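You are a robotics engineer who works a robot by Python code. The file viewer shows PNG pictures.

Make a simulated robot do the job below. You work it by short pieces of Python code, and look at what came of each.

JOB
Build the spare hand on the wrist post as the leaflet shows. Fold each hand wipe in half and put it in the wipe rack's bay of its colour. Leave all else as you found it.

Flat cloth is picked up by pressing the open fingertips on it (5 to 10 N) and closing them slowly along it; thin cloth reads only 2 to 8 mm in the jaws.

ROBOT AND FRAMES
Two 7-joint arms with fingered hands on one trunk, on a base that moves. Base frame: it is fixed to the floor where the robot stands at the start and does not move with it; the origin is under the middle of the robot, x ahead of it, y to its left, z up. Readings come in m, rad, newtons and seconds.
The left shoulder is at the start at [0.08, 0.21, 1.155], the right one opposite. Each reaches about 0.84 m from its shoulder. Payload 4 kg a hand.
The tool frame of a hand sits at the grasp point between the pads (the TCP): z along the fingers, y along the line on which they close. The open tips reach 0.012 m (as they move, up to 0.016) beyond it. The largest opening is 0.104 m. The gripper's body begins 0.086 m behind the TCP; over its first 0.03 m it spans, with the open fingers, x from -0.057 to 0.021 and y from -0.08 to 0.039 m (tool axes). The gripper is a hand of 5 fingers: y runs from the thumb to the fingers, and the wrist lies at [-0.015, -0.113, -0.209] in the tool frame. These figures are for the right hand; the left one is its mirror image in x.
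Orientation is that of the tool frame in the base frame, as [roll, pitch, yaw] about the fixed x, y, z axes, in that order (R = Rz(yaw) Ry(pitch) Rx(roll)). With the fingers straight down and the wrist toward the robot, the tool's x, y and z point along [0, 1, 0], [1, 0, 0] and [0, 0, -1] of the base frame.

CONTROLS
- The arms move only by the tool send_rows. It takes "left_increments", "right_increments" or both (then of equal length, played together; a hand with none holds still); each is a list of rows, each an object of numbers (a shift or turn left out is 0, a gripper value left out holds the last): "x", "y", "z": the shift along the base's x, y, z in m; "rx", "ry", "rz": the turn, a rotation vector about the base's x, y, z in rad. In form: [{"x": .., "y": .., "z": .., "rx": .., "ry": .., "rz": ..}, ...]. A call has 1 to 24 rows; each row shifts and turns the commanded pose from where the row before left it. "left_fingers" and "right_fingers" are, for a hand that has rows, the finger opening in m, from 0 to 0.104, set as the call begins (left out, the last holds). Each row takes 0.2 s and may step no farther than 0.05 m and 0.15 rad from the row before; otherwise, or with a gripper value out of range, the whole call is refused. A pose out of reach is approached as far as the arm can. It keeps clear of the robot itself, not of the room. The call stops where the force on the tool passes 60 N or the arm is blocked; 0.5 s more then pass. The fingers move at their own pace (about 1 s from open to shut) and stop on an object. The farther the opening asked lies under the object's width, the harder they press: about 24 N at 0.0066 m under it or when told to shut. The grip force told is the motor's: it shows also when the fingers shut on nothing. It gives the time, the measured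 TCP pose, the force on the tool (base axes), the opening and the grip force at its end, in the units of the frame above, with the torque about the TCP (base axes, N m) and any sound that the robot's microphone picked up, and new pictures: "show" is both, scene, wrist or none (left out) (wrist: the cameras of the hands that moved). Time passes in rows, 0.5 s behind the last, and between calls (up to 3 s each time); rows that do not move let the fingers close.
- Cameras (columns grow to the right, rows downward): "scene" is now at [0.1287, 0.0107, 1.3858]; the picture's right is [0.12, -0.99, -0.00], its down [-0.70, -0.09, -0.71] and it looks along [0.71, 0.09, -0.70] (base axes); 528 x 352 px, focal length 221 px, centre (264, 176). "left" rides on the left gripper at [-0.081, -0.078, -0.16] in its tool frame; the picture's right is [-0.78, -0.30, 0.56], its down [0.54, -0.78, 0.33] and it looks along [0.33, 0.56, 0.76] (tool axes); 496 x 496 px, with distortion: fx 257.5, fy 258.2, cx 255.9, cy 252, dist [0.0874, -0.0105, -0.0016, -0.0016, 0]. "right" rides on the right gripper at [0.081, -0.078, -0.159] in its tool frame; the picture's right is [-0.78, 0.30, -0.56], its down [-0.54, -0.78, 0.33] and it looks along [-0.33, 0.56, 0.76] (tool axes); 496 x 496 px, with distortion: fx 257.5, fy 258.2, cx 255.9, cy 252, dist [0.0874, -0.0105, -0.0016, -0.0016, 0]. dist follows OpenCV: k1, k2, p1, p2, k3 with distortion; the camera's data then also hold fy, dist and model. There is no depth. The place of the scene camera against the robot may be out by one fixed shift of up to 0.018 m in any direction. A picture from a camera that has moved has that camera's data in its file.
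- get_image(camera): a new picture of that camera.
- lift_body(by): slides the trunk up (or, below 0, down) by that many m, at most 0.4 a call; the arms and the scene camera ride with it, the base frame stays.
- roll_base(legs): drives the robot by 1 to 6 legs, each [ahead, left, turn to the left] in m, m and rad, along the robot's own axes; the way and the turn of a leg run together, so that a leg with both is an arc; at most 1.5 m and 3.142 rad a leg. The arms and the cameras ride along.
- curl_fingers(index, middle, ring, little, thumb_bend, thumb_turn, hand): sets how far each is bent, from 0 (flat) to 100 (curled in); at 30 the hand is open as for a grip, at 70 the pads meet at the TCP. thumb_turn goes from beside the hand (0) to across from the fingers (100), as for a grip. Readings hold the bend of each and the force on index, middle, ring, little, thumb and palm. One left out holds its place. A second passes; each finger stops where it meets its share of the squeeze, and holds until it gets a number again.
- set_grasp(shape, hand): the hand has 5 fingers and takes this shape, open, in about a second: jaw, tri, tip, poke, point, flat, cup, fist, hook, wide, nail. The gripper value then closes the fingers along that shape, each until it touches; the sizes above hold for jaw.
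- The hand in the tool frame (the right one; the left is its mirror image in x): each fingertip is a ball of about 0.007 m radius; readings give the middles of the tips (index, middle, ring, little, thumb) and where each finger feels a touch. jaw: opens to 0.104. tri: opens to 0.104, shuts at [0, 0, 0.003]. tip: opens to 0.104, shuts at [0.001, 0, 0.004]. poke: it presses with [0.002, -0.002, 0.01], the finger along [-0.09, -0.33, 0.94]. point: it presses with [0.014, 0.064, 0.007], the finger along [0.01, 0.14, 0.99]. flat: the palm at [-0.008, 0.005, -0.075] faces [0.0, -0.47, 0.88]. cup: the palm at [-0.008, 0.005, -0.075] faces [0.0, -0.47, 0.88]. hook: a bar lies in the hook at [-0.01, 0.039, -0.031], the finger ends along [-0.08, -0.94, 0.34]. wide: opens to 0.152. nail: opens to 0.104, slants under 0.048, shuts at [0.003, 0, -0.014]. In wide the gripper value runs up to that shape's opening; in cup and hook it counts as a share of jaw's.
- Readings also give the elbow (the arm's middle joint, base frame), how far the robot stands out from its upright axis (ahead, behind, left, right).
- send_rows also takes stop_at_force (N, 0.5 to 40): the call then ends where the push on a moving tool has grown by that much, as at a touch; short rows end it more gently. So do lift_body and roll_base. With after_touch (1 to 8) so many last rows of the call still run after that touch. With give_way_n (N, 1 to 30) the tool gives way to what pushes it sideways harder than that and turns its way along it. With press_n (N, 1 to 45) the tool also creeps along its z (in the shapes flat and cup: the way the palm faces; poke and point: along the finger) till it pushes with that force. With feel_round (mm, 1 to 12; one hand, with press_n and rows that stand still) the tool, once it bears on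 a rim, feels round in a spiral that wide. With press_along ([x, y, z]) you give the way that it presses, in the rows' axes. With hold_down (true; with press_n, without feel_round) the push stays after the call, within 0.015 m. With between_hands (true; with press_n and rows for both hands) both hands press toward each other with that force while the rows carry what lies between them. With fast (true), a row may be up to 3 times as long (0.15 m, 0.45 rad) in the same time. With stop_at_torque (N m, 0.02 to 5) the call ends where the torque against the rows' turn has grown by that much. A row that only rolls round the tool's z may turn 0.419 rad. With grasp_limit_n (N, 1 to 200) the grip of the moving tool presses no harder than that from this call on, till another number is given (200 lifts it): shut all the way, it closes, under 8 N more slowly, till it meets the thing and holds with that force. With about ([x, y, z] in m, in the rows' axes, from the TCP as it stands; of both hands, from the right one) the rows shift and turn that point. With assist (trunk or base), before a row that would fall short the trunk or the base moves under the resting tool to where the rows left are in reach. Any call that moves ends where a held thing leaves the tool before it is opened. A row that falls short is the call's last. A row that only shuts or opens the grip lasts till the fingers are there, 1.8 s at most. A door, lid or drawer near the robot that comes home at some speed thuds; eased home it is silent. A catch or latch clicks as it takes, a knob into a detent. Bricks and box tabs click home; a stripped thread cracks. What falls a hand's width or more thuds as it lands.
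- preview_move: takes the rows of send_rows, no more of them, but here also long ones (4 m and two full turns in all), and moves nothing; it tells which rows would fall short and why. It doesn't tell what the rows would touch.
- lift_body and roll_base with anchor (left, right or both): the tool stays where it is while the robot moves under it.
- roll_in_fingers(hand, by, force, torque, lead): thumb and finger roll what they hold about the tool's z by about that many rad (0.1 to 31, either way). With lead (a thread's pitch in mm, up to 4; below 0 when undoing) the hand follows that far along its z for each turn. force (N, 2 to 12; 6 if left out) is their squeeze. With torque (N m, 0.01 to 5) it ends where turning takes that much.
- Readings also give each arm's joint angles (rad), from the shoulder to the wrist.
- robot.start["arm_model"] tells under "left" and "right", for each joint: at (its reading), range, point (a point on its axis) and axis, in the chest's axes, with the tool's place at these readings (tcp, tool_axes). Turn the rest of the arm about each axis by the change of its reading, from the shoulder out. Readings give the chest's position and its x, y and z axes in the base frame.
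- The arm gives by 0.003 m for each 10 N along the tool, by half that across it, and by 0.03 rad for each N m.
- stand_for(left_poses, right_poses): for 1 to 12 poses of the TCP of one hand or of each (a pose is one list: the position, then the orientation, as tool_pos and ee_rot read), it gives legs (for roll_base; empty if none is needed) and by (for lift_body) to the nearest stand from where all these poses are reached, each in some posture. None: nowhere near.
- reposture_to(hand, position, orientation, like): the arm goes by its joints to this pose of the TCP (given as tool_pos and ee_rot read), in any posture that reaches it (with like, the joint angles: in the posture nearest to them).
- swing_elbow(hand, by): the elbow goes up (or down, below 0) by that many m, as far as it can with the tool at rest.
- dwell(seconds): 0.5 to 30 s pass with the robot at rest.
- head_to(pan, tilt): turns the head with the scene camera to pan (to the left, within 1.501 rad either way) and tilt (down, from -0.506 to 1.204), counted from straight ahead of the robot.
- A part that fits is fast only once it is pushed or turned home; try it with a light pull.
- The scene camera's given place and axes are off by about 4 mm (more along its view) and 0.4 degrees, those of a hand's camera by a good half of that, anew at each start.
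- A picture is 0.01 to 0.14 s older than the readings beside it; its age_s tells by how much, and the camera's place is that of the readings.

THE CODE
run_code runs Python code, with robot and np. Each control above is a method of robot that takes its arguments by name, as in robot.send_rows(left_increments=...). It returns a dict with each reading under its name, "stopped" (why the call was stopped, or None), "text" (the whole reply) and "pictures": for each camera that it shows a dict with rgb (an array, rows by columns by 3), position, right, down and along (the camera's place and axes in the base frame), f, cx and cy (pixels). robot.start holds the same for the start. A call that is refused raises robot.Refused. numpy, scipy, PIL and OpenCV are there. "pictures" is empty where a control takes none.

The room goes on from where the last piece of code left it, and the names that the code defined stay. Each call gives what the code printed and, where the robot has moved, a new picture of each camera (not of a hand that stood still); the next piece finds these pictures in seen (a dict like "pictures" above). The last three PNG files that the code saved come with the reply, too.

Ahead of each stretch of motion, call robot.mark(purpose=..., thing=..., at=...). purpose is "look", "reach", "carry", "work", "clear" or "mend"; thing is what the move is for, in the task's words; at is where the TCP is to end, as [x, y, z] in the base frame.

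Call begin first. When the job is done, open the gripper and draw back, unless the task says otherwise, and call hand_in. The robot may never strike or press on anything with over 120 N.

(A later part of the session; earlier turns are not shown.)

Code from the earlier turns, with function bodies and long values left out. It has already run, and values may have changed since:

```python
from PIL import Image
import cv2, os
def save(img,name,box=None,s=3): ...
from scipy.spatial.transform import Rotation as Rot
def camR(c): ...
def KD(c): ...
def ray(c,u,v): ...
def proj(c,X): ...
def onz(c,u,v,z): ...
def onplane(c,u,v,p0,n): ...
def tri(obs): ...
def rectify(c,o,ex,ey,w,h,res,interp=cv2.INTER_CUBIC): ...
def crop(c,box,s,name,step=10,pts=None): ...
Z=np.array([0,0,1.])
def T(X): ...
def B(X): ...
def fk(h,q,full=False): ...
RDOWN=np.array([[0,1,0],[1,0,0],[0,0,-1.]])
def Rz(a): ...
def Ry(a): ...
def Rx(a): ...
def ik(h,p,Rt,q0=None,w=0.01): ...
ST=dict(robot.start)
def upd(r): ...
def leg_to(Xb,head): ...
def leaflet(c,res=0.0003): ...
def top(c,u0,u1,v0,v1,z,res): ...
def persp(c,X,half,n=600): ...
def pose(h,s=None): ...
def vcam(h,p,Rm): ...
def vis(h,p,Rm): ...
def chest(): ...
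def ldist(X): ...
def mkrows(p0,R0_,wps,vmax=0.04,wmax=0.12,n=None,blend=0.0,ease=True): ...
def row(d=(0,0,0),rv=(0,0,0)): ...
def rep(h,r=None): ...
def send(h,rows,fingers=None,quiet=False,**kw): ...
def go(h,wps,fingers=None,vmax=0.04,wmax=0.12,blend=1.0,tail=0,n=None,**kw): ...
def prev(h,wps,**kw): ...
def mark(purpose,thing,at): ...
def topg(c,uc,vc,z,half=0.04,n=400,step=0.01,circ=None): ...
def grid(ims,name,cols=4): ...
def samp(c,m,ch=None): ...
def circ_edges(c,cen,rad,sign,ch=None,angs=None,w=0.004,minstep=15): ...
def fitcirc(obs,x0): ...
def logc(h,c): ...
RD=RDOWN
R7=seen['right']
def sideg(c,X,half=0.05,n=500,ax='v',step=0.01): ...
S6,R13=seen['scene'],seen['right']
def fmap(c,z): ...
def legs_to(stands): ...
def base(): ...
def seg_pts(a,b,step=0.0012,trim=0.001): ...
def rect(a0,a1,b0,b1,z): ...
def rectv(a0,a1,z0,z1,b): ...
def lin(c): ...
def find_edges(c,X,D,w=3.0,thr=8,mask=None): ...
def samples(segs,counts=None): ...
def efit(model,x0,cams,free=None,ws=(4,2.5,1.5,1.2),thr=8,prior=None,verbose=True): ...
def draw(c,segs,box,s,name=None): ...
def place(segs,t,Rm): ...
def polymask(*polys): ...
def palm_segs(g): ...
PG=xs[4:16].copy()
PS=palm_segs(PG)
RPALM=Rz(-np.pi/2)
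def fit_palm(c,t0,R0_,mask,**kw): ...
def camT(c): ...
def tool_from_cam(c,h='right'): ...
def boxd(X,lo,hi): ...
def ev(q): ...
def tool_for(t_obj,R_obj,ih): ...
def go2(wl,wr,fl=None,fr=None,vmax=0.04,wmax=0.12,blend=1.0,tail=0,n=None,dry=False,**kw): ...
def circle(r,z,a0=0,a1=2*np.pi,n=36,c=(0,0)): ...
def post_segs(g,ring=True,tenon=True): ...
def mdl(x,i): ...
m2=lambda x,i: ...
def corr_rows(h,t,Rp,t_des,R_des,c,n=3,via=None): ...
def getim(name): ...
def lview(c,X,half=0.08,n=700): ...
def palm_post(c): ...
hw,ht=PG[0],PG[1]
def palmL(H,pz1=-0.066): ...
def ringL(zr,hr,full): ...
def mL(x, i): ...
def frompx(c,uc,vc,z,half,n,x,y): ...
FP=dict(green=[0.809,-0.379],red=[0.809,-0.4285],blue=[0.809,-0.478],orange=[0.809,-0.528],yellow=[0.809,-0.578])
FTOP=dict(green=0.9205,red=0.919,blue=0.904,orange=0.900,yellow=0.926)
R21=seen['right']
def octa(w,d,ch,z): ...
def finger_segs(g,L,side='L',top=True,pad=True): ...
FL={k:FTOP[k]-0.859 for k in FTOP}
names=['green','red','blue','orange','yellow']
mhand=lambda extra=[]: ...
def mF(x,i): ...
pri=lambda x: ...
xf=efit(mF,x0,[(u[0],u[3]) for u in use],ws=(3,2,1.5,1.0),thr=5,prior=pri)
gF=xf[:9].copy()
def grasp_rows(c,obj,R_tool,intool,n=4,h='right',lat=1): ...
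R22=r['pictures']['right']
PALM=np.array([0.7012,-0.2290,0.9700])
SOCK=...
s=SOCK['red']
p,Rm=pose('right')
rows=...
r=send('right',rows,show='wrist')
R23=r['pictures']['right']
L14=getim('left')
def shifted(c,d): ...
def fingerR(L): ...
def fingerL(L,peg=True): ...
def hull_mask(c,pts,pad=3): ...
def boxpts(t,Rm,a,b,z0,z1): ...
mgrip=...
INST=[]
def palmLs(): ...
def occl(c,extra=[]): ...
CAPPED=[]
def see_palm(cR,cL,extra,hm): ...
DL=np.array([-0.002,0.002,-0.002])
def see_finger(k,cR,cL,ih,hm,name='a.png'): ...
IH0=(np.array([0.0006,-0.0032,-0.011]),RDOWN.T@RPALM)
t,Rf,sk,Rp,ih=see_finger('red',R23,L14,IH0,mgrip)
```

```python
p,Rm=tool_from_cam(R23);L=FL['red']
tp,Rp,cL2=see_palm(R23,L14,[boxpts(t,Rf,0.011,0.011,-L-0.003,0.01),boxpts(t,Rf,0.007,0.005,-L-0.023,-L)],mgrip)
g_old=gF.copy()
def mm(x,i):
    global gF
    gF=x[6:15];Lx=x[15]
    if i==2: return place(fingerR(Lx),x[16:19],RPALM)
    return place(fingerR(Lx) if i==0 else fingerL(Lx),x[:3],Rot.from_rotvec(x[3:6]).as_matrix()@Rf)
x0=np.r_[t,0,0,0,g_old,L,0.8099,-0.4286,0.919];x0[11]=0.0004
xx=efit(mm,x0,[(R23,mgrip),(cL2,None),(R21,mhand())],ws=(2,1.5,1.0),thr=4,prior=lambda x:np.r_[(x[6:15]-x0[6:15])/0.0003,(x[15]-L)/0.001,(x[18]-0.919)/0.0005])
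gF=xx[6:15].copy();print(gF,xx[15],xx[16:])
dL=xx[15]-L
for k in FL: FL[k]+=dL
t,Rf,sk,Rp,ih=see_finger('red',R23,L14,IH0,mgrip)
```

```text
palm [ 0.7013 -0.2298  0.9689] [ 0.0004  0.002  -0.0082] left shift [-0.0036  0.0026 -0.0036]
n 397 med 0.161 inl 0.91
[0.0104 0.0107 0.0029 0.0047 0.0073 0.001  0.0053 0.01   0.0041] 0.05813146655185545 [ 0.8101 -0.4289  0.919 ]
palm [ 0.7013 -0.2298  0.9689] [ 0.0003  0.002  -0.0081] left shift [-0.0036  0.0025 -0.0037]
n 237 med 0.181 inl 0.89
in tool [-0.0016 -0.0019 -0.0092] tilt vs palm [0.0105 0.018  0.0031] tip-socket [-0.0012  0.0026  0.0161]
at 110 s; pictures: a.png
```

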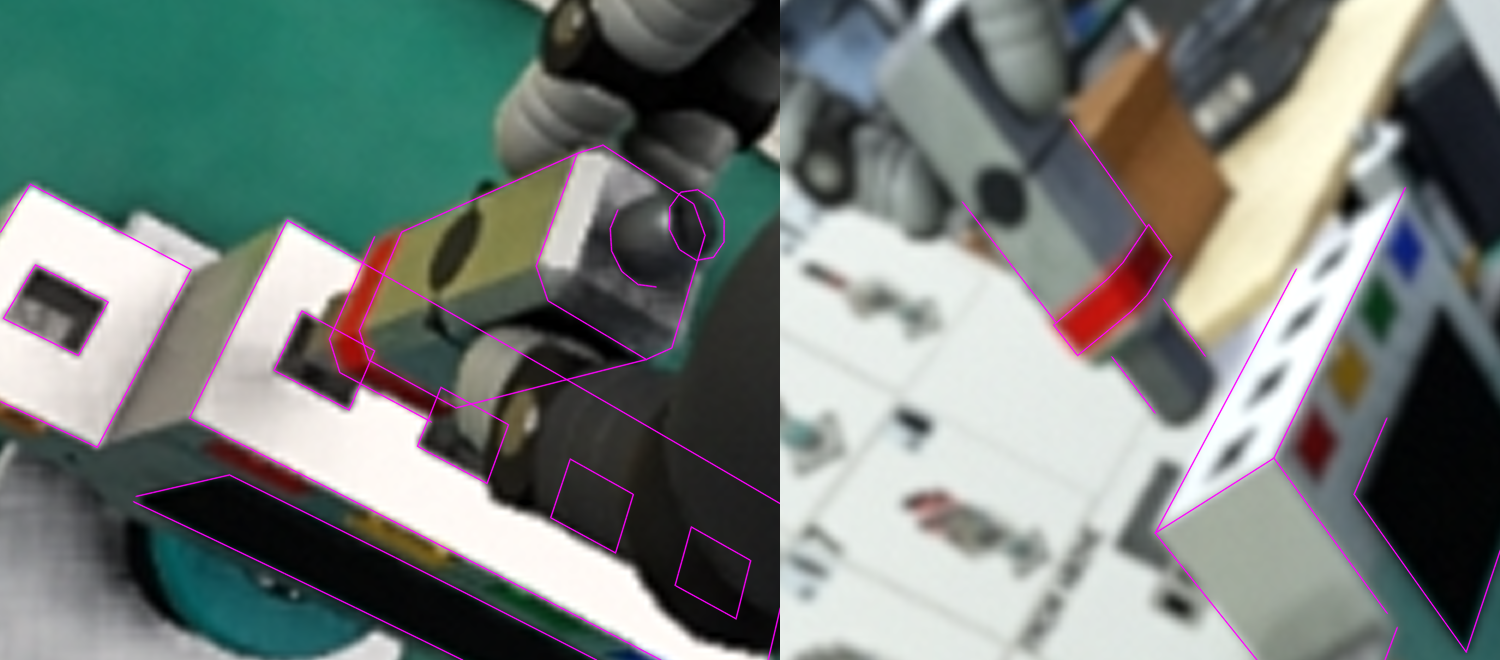

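```python
def insert_finger(k,t,Rf,sk,Rp,c,hover=0.007,depth=0.030,f=5):
    L=FL[k];mark('work',k+' finger',SOCK[k]+[0.003,0,L-0.008])
    rows=corr_rows('right',t,Rf,sk+[0,0,L+0.022+hover],Rp,c,n=2)
    n=int(np.ceil(depth/0.005));rows+=[row((0,0,-depth/n))]*n
    r=send('right',rows,stop_at_force=f,show='wrist');return r
r=insert_finger('red',t,Rf,sk,Rp,R23);R24=r['pictures']['right'];L15=getim('left')
t,Rf,sk,Rp,ih=see_finger('red',R24,L15,ih,mgrip)
Image.fromarray(lview(L15,[0.70,-0.19,1.0],0.08,900)).save('b.png')
```

```text
right p [ 0.7038 -0.1868  1.0245] rot [-0.009  -0.0156  0.0003] F [-0.4 -0.4  0.8] M [-0.03  0.07 -0.03] w 0.0155 g 16.3 ff [7.8, 7.1, 0.0, 0.0, 14.9, 0.0] q [-0.113, 0.785, -0.848, 1.319, 0.033, -1.471, 0.941]
  STOPPED: stopped in row 8 (right hand): the force on the tool changed by as much as was asked; the commanded pose now lies on the row's line, as far along as the tool got
  >> right_touch: [[0.0094, 0.0081, 0.0039], [-0.0081, 0.0088, 0.0038], -, -, [0.0, -0.0136, 0.0033]]
  >> right joints allow a turn about the tool's z of: [1.396, -2.269]
  >> stopped in row 8 (right hand): the force on the tool changed by as much as was asked; the commanded pose now lies on the row's line, as far along as the tool got
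palm [ 0.7011 -0.2297  0.9705] [-0.0008  0.0021 -0.002 ] left shift [-0.0031  0.0015 -0.0021]
n 216 med 0.197 inl 0.91
in tool [-0.0017 -0.0019 -0.0097] tilt vs palm [0.0171 0.0065 0.0001] tip-socket [ 0.0001  0.0009 -0.0157]
at 112 s; pictures: scene, right, a.png, b.png
```

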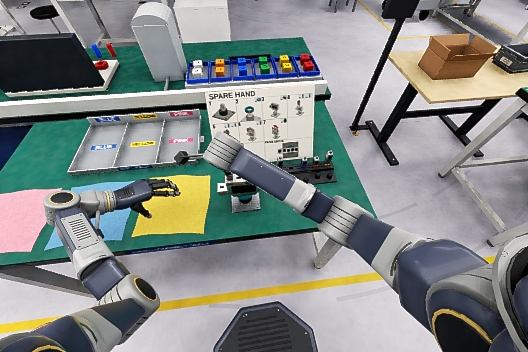

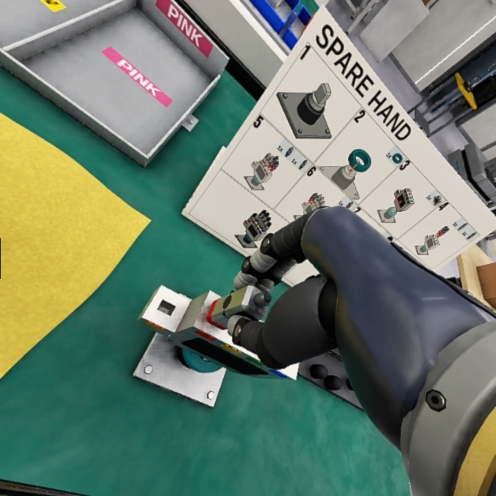

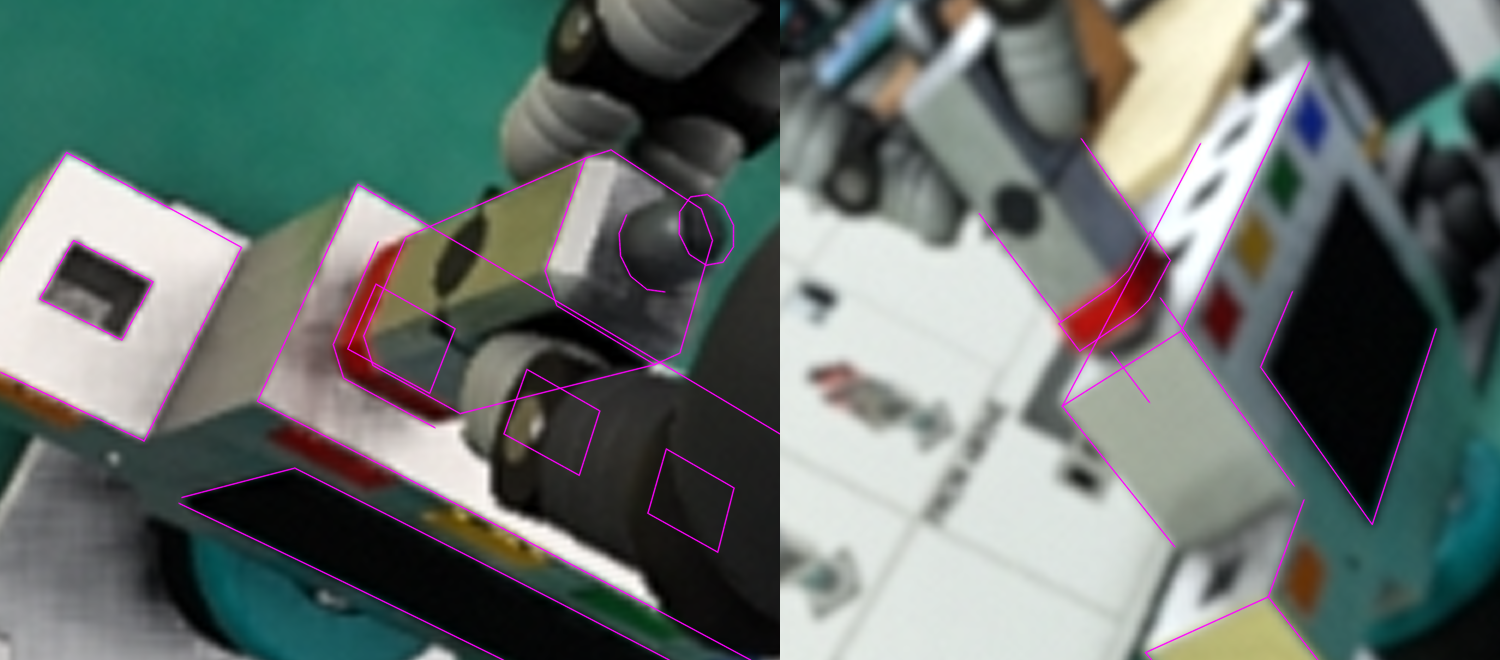

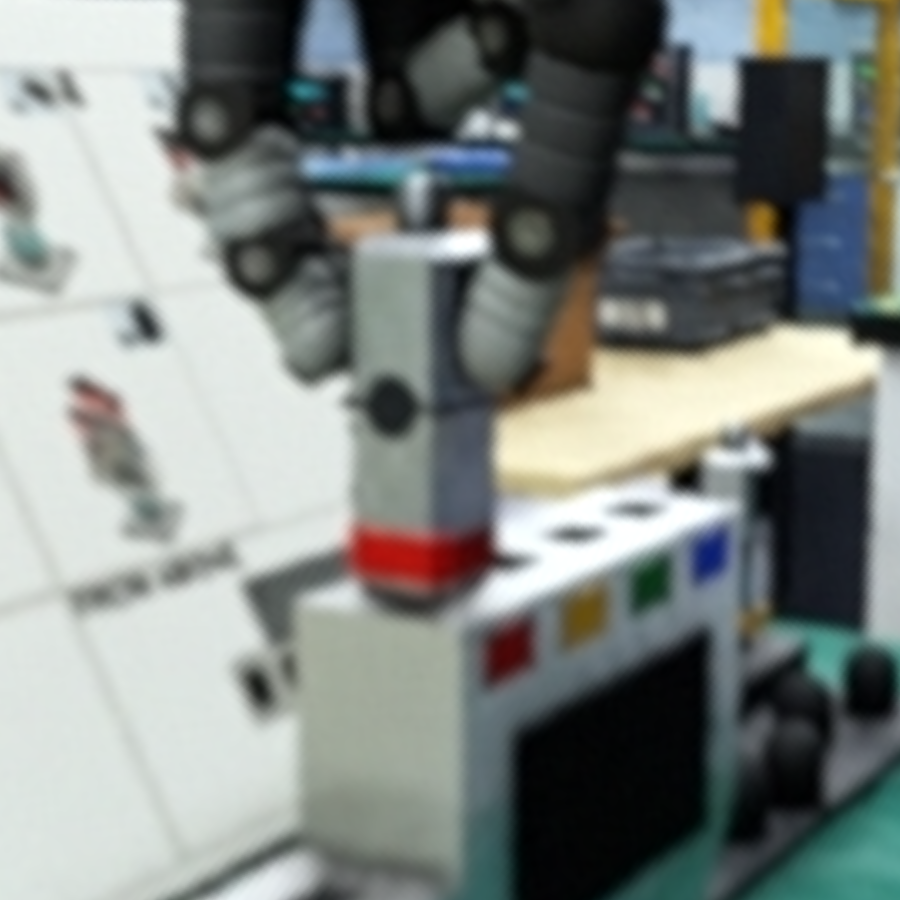

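```python
r=send('right',[row()]*5,press_n=15,press_along=[0,0,-1],grasp_limit_n=24,show='wrist');R25=r['pictures']['right'];L16=getim('left')
t,Rf,sk,Rp,ih=see_finger('red',R25,L16,ih,mgrip)
Image.fromarray(np.hstack([lview(L15,[0.70,-0.19,0.99],0.05,700),lview(L16,[0.70,-0.19,0.99],0.05,700)])).save('b.png')
```

```text
right p [ 0.704  -0.1873  1.0227] rot [-0.003  -0.0266  0.0022] F [ 0.3  1.8 14.9] M [-0.01  0.1  -0.03] w 0.0143 g 23.7 ff [13.8, 11.1, 0.0, 0.1, 25.4, 0.1] q [-0.112, 0.778, -0.846, 1.318, 0.026, -1.454, 0.942]
  >> right_touch: [[0.0096, 0.0089, 0.0042], [-0.0099, 0.0078, 0.0029], -, -, [-0.0009, -0.0146, 0.003]]
  >> right joints allow a turn about the tool's z of: [1.396, -2.269]
palm [ 0.7013 -0.2299  0.9711] [-0.0089  0.0006 -0.0061] left shift [-0.0018  0.0017 -0.    ]
n 217 med 0.204 inl 0.88
in tool [-0.0016 -0.0014 -0.0109] tilt vs palm [0.0193 0.0089 0.003 ] tip-socket [-0.      0.0005 -0.0157]
at 114 s; pictures: scene, a.png, b.png
```

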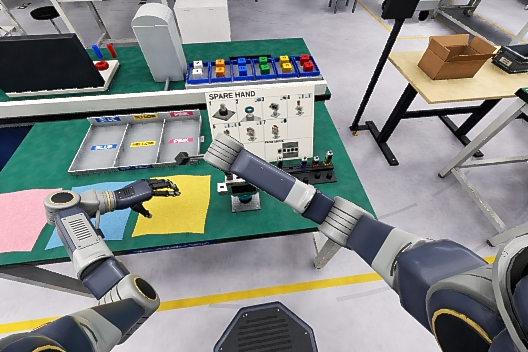

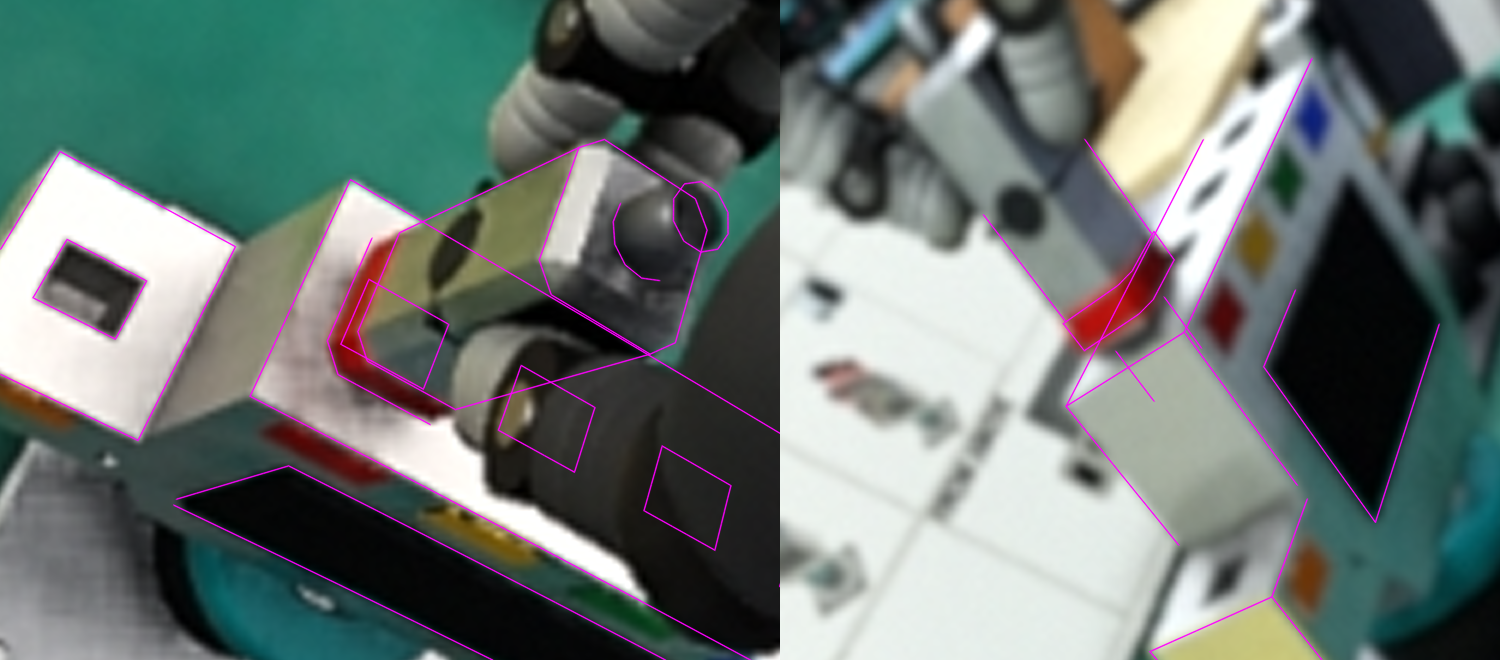

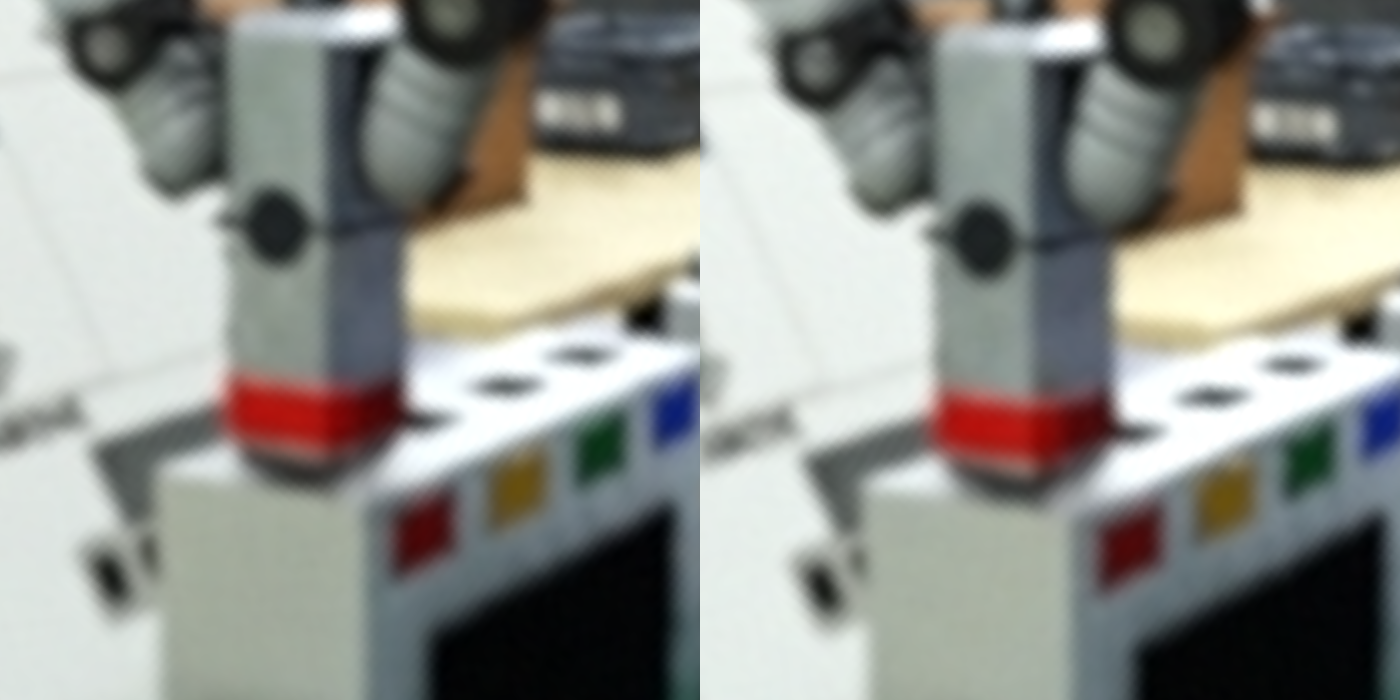

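```python
def sideL(cL,cen,half=0.025,n=700):
    o=T(cL['position']);d=np.array(cen)-o;d[2]=0;d/=np.linalg.norm(d);e=np.cross(d,Z)
    res=2*half/n
    im=rectify(cL,B(np.array(cen)-e*half+Z*half),B(e),-Z,2*half*1.00001,2*half*1.00001,res)[:n,:n].copy()
    for k in np.arange(-int(half/0.005),int(half/0.005)+1):
        y=int(round((half+k*0.005)/res));cv2.line(im,(0,y),(20 if k else 60,y),(255,0,255),1);cv2.line(im,(n-20 if k else n-60,y),(n,y),(255,0,255),1)
        cv2.line(im,(y,0),(y,20 if k else 60),(255,0,255),1)
    return im
t1,Rf1,sk1,Rp1,_=see_finger('red',R23,L14,IH0,mgrip,'x.png');_,_,c1=see_palm(R23,L14,[boxpts(t1,Rf1,0.011,0.011,-0.08,0.01)],mgrip)
t2,Rf2,sk2,Rp2,_=see_finger('red',R24,L15,IH0,mgrip,'x.png');_,_,c2=see_palm(R24,L15,[boxpts(t2,Rf2,0.011,0.011,-0.08,0.01)],mgrip)
L=FL['red']
Image.fromarray(np.hstack([sideL(c1,t1+Rf1@[0,0,-L-0.005]),sideL(c2,t2+Rf2@[0,0,-L-0.005])])).save('a.png')
print('band bottom over palm',(t2+Rf2@[0,0,-L])-sk2)
def mrail(x,i):
    u0,u1,v0,v1,z=x[:5];o=x[5+3*i:8+3*i]
    s=rect(u0,u1,v0,v1,z)
    return place([s[k] for k in([1,2,3] if i<2 else [0,1,3])],o,np.eye(3))
ims=[sideg(c,[0.7905,-0.35,0.85],0.03,500) for c in(R21,R22)]+[sideg(c,[0.799,-0.53,0.86],0.03,500) for c in(R7,)]
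grid(ims+[topg(c,0.81,-0.355,0.855,0.03,500) for c in(R21,R13,R22)],'b.png',3)
```

```text
palm [ 0.7013 -0.2298  0.9689] [ 0.0003  0.002  -0.0081] left shift [-0.0036  0.0025 -0.0037]
n 237 med 0.181 inl 0.89
in tool [-0.0016 -0.0019 -0.0092] tilt vs palm [0.0105 0.018  0.0031] tip-socket [-0.0012  0.0026  0.0161]
palm [ 0.7013 -0.2298  0.969 ] [ 0.0004  0.0021 -0.0082] left shift [-0.0037  0.0028 -0.0035]
palm [ 0.7011 -0.2297  0.9705] [-0.001   0.0021 -0.002 ] left shift [-0.0031  0.0015 -0.0022]
n 216 med 0.192 inl 0.9
in tool [-0.0017 -0.0018 -0.0097] tilt vs palm [0.0173 0.0063 0.0004] tip-socket [ 0.0001  0.0009 -0.0157]
palm [ 0.7011 -0.2297  0.9705] [-0.001   0.0018 -0.002 ] left shift [-0.0032  0.0016 -0.0021]
band bottom over palm [0.0003 0.0005 0.0063]
at 114 s; pictures: x.png, a.png, b.png
```

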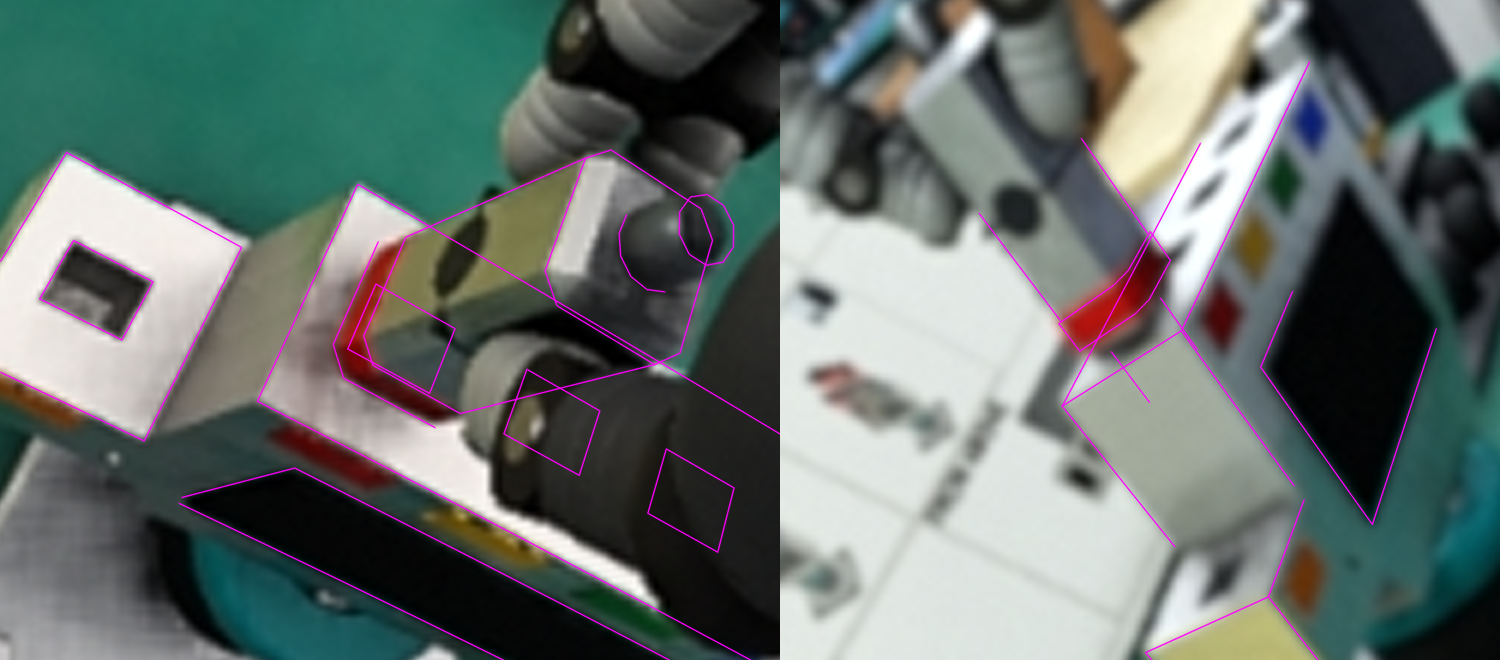

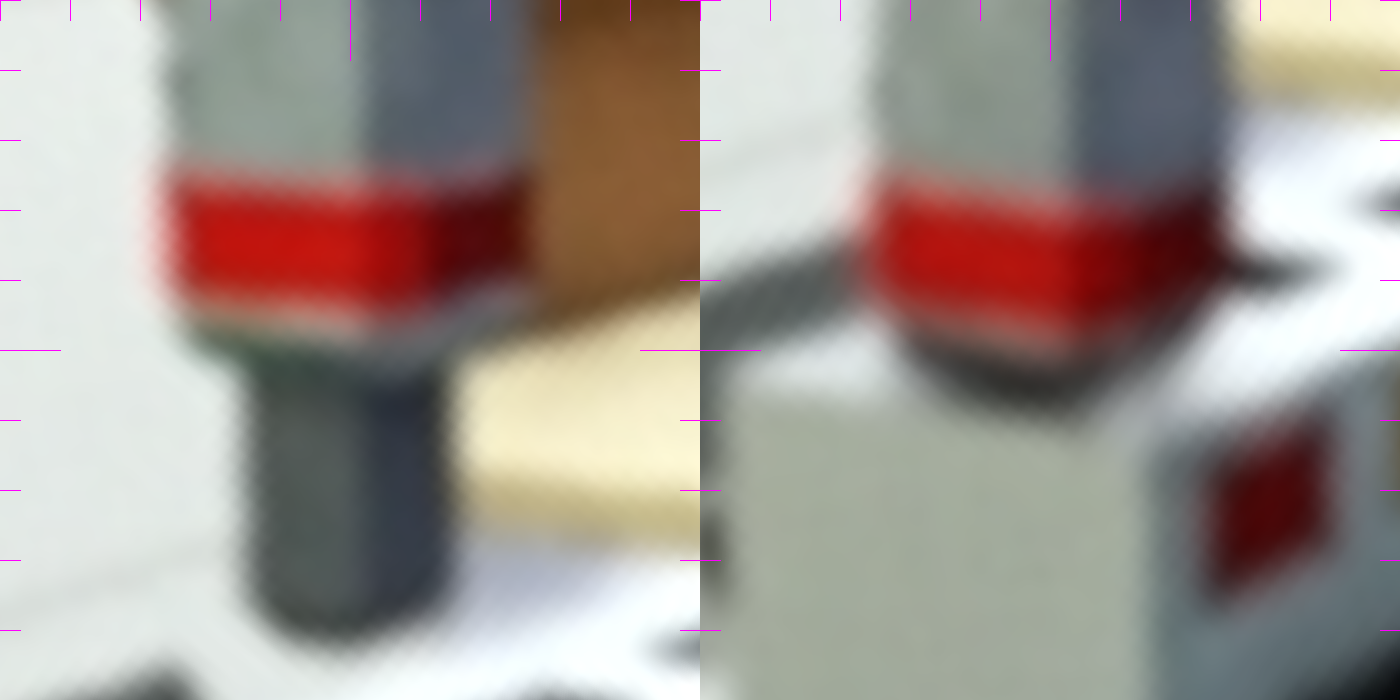

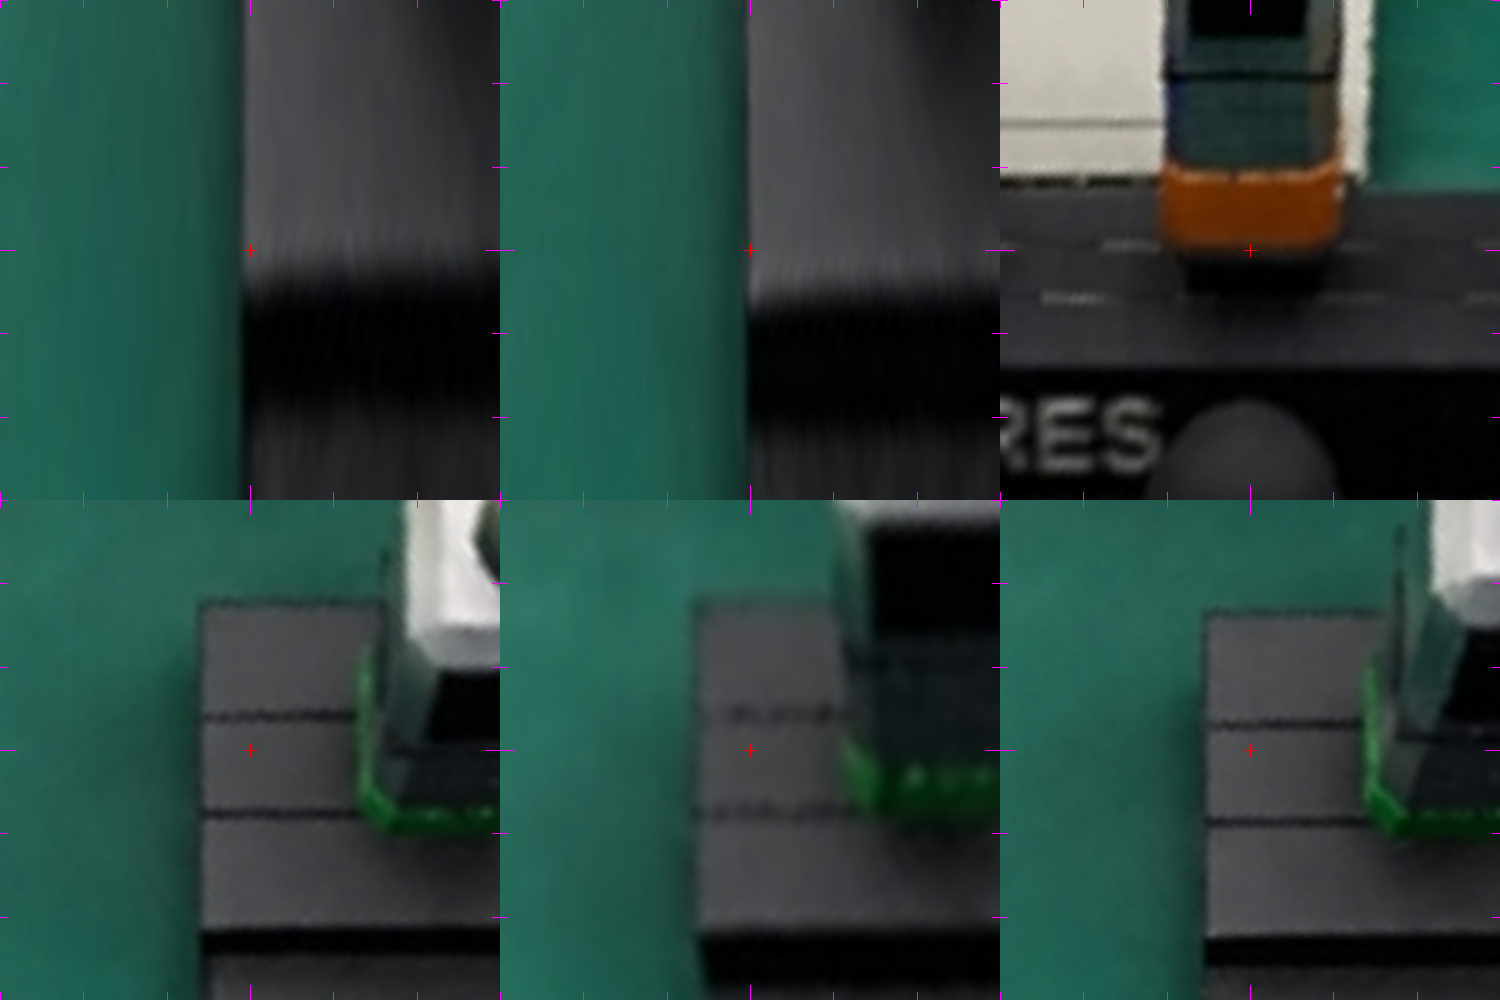

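```python
r=send('right',[row()]*4,press_n=25,press_along=[0,0,-1],show='wrist');c=r['pictures']['right'];cl=getim('left')
t,Rf,sk,Rp,ih=see_finger('red',c,cl,ih,mgrip,'x.png')
Fz=T(ST['right_contact_force'])[2]
d=(Fz+3)/1600;n=int(np.ceil(d/0.005))
r=send('right',[row((0,0,d/n))]*n+[row()]*2,show='wrist');c=r['pictures']['right'];cl=getim('left')
t,Rf,sk,Rp,ih=see_finger('red',c,cl,ih,mgrip,'a.png');os.remove('x.png')
```

```text
right p [ 0.7039 -0.1847  1.022 ] rot [ 0.0011 -0.0316  0.0032] F [-0.6  2.4 23.3] M [-0.03  0.08  0.01] w 0.0151 g 23.8 ff [14.2, 12.5, 0.1, 0.0, 27.2, 0.1] q [-0.113, 0.775, -0.846, 1.312, 0.021, -1.44, 0.946]
  >> right_touch: [[0.0093, 0.008, 0.0041], [-0.0103, 0.0078, 0.0031], -, -, [-0.0004, -0.0138, 0.0027]]
  >> right joints allow a turn about the tool's z of: [1.396, -2.269]
palm [ 0.702  -0.2284  0.9708] [-0.0241  0.0007 -0.0091] left shift [-0.0012  0.0019 -0.0006]
n 209 med 0.197 inl 0.86
in tool [-0.0009 -0.0017 -0.012 ] tilt vs palm [0.0188 0.0036 0.0025] tip-socket [ 0.      0.0002 -0.0158]
right p [ 0.7037 -0.1865  1.0251] rot [-0.01   -0.0166 -0.0037] F [0.5 0.4 0.5] M [ 0.05 -0.07  0.02] w 0.0135 g 24.4 ff [12.9, 9.9, 0.0, 0.0, 22.3, 0.0] q [-0.117, 0.78, -0.841, 1.321, 0.024, -1.473, 0.941]
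  >> right_touch: [[0.0089, 0.0082, 0.0039], [-0.0102, 0.0078, 0.0028], -, -, [0.0, -0.0142, 0.003]]
  >> right joints allow a turn about the tool's z of: [1.396, -2.269]
palm [ 0.7    -0.2305  0.9686] [-0.      0.0008 -0.0053] left shift [-0.0048  0.0037 -0.0033]
n 208 med 0.194 inl 0.89
in tool [-0.0018 -0.0019 -0.0108] tilt vs palm [ 0.0194  0.0099 -0.0044] tip-socket [-0.0003  0.0007 -0.0153]
at 116 s; pictures: scene, a.png
```

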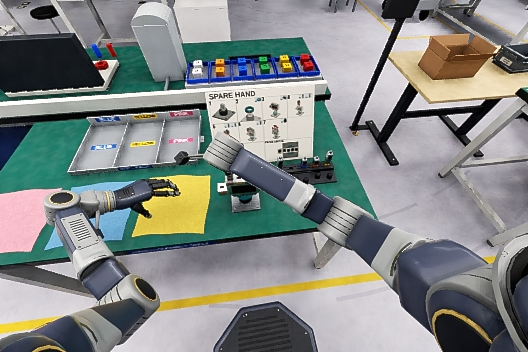

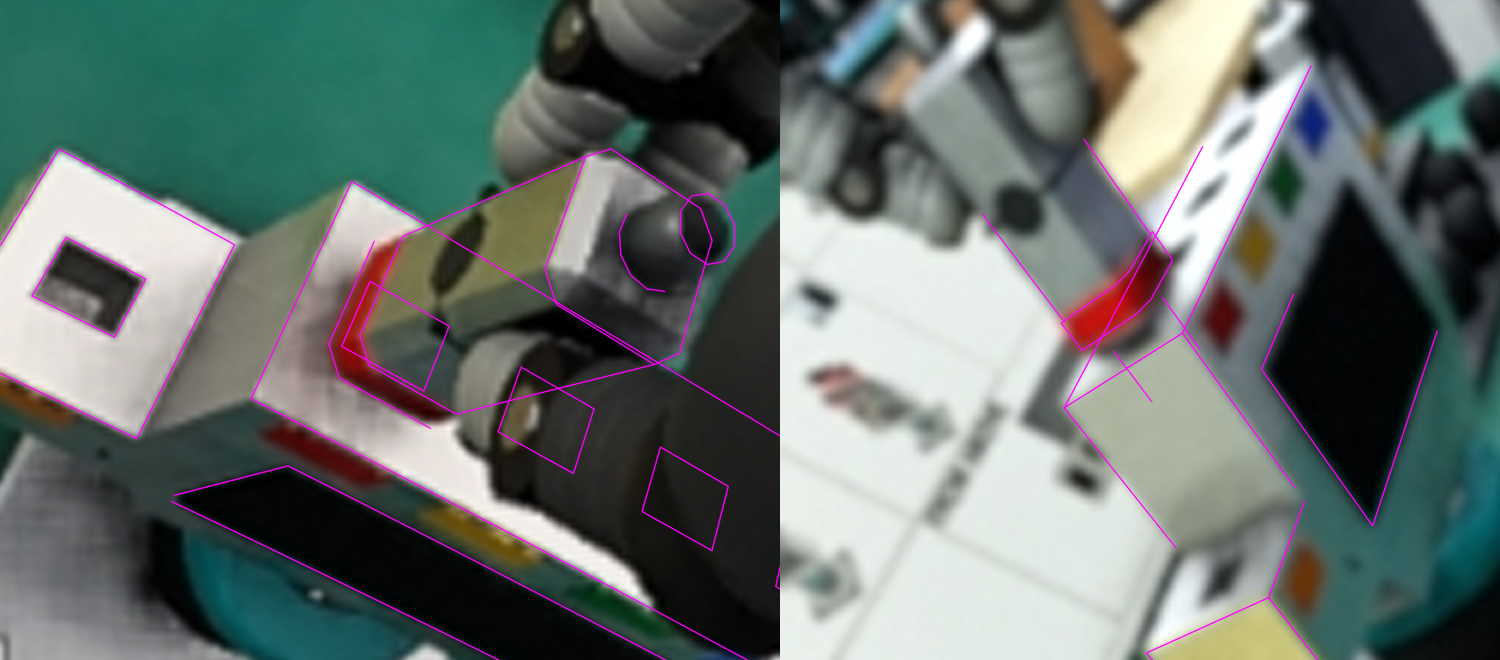

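```python
r=send('right',[row((0,0,0.003))]+[row()]*2,show='wrist');c=r['pictures']['right'];cl=getim('left')
t,Rf,sk,Rp,ih=see_finger('red',c,cl,ih,mgrip,'x.png');os.remove('x.png')
```

```text
right p [ 0.7034 -0.1883  1.0265] rot [-0.012  -0.0166 -0.0037] F [ 0.4  0.4 -1.4] M [-0.   -0.07  0.  ] w 0.0135 g 24.0 ff [12.7, 9.8, 0.0, 0.1, 22.1, 0.1] q [-0.119, 0.784, -0.838, 1.323, 0.026, -1.48, 0.939]
  >> right_touch: [[0.0094, 0.0082, 0.0039], [-0.0101, 0.0077, 0.0029], -, -, [-0.0003, -0.0138, 0.0031]]
  >> right joints allow a turn about the tool's z of: [1.396, -2.269]
palm [ 0.7019 -0.2302  0.9692] [ 0.0006 -0.0004 -0.0013] left shift [-0.0022  0.0033 -0.0032]
n 216 med 0.195 inl 0.88
in tool [-0.0019 -0.0016 -0.0105] tilt vs palm [ 0.0169  0.0165 -0.0084] tip-socket [-0.0005  0.0005 -0.0131]
at 117 s; pictures: scene
```

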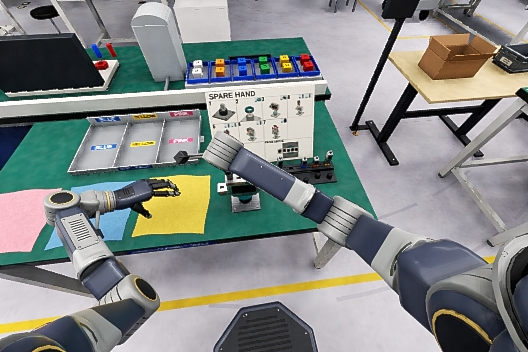

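```python
def release_and_reach(k_from,k_to,thing_to,dest,Rdest=None,rise=0.035,opening=0.046,mid=None):
    Rdest=RD if Rdest is None else Rdest
    p,Rm=pose('right');Fz=max(0,T(ST['right_contact_force'])[2])
    mark('clear',k_from,p+[0,0,rise])
    send('right',[row((0,0,Fz/2000/2))]*2,fingers=opening,quiet=True)
    mark('reach',thing_to,dest)
    p,Rm=pose('right')
    w=[(p+[0,0,rise],Rm)]+(mid or [])+[(np.array(dest)+[0,0,0.035],Rdest),(dest,Rdest)]
    return go('right',w,vmax=0.04,tail=1,blend=0.6,show='wrist')
def see_tray_finger(k,c,name='a.png',mask=None):
    m=lambda x,i: place(fingerR(FL[k]),x[:3],Rot.from_rotvec(x[3:6]).as_matrix()@RPALM)
    x0=np.r_[FP[k],FTOP[k],0,0,0]
    x=efit(m,x0,[(c,mhand() if mask is None else mask)],ws=(4,3,2,1.2),thr=4,prior=lambda x:np.r_[(x[:2]-x0[:2])/0.003,(x[2]-x0[2])/0.0004,x[3:]/0.01])
    c1=proj(c,B(x[:3]-[0,0,0.02])).astype(int);draw(c,m(x,0),(c1[0]-60,c1[1]-50,c1[0]+60,c1[1]+50),7,name);print(k,x);return x[:3]
r=send('right',[row((0,0,-0.003)),row((0,0,-0.002)),row()])
INST.append('red')
r=release_and_reach('red finger','yellow','yellow finger',[*(FP['yellow']+[0.003,0]),FTOP['yellow']+0.033],mid=[([0.76,-0.42,1.05],RD)])
c=r['pictures']['right'];obj=see_tray_finger('yellow',c)
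```

```text
right p [ 0.7035 -0.1878  1.0236] rot [-0.007  -0.0206 -0.0047] F [-0.2  1.1  2.2] M [-0.01 -0.01 -0.02] w 0.0132 g 24.6 ff [11.5, 11.6, 0.1, 0.1, 23.2, 0.1] q [-0.117, 0.778, -0.84, 1.319, 0.023, -1.47, 0.941]
  >> right_touch: [[0.0095, 0.0086, 0.0039], [-0.0077, 0.0082, 0.0029], -, -, [0.0003, -0.0139, 0.0033]]
  >> right joints allow a turn about the tool's z of: [1.396, -2.269]
right p [ 0.813  -0.5785  0.9627] rot [ 0.001  -0.0006 -0.0038] F [-0.1  0.3  0.3] M [-0.02 -0.01  0.01] w 0.0462 g 0.0 ff [0.0, 0.1, 0.1, 0.1, 0.0, 0.0] q [0.614, 0.792, -0.641, 0.963, 0.494, -0.991, -0.084]
  >> right joints allow a turn about the tool's z of: [1.571, -0.873]
n 182 med 0.136 inl 0.87
yellow [ 0.8099 -0.5791  0.9281 -0.0071 -0.011   0.0004]
at 123 s; pictures: scene, right, a.png
```

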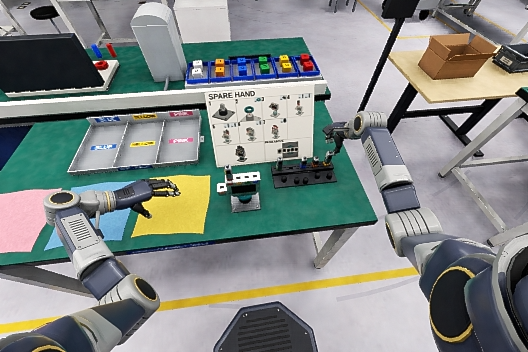

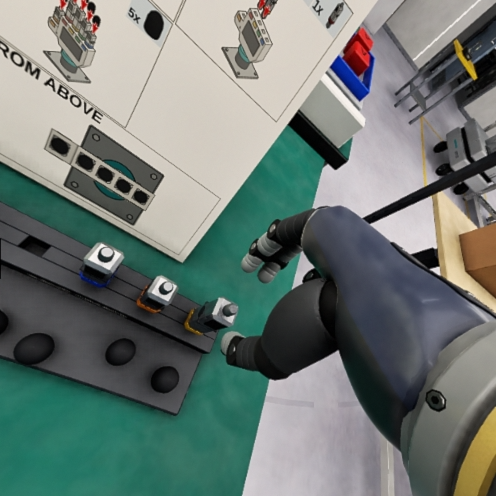

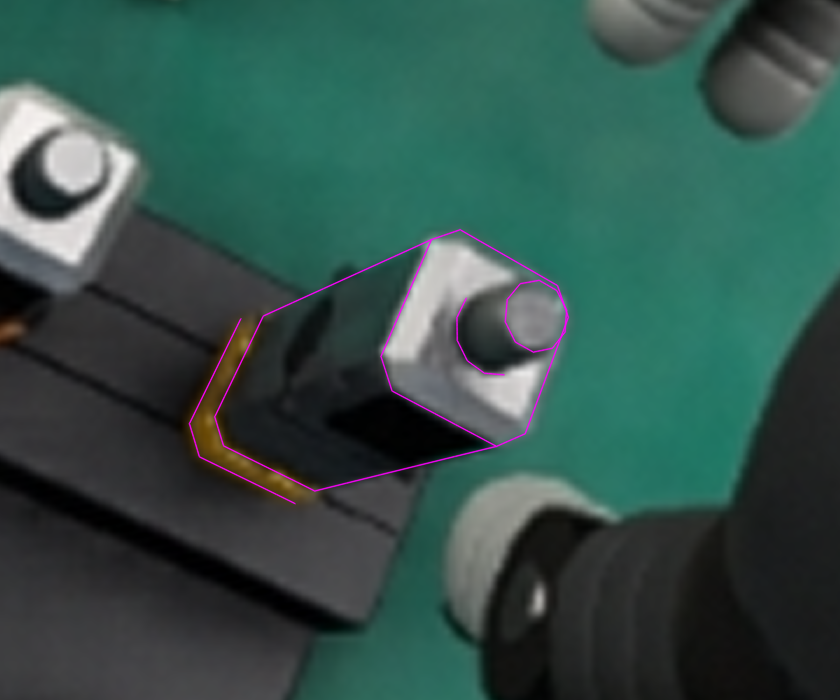

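```python
def pick_carry(k,c,obj,depth=0.011):
    send('right',grasp_rows(c,obj,RD,[0.0,-0.0025,-depth],n=3),quiet=True)
    r=send('right',[row()]*3,fingers=0.0,grasp_limit_n=16)
    ff=ST['right_finger forces']
    if min(ff[0],ff[1],ff[4])<2 or not 0.011<ST['right_gripper_width']<0.02: print('grip doubtful');return None
    s=SOCK[k];L=FL[k];mark('carry',k+' finger',s+[0.003,0,L-0.005])
    p,Rm=pose('right');zh=s[2]+L+0.022+0.014-depth
    rows=[row((0,0,0.006)),row((0,0,0.012)),row((0,0,0.018))]+mkrows(p+[0,0,0.036],Rm,[(p+[-0.01,0,0.115],RD),([0.725,min(-0.35,s[1]-0.1),zh+0.025],RD),([s[0]+0.003,s[1]-0.012,zh+0.015],RD),([s[0]+0.003,s[1]-0.0005,zh],RD)],vmax=0.035,blend=0.8)+[row()]
    return send('right',rows,show='wrist')
BIASR=Rot.from_rotvec([0.016,0.004,0]).as_matrix();BIASP=np.array([0.0,0.0005,0])
r=pick_carry('yellow',c,obj)
if r:
    c=r['pictures']['right'];cl=getim('left')
    t,Rf,sk,Rp,ih=see_finger('yellow',c,cl,(np.array([-0.0015,-0.002,-0.010]),IH0[1]),mgrip)
    Image.fromarray(lview(cl,[0.70,-0.21,1.0],0.08,800)).save('b.png')
```

```text
right p [ 0.8134 -0.577   0.9155] rot [ 0.004  -0.0006  0.0052] F [-1.3 -0.5 -0.3] M [ 0.02  0.01 -0.02] w 0.0173 g 16.5 ff [7.4, 6.7, 0.0, 0.0, 14.1, 0.1] q [0.578, 0.77, -0.632, 0.827, 0.513, -0.855, -0.14]
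  >> right_touch: [[0.0084, 0.0099, 0.0044], [-0.0077, 0.01, 0.0028], -, -, [-0.0004, -0.0119, 0.0035]]
  >> right joints allow a turn about the tool's z of: [1.396, -0.698]
right p [ 0.7044 -0.2165  1.0624] rot [-0.006   0.0016  0.0032] F [-0.4  0.4 -0.5] M [-0.   -0.03  0.  ] w 0.0173 g 16.4 ff [7.4, 6.7, 0.0, 0.0, 14.1, 0.0] q [-0.028, 0.813, -0.829, 1.431, 0.099, -1.569, 0.855]
  >> right_touch: [[0.0084, 0.0094, 0.0049], [-0.0078, 0.0109, 0.0028], -, -, [-0.0003, -0.012, 0.0022]]
  >> right joints allow a turn about the tool's z of: [1.745, -2.443]
palm [ 0.7025 -0.2299  0.9698] [-0.001   0.0024  0.0018] left shift [-0.0016  0.0032 -0.0019]
n 164 med 0.177 inl 0.89
in tool [-0.0024 -0.0002 -0.0114] tilt vs palm [-0.0121  0.0265  0.0085] tip-socket [ 0.0011 -0.0046  0.0146]
at 131 s; pictures: scene, right, a.png, b.png
```

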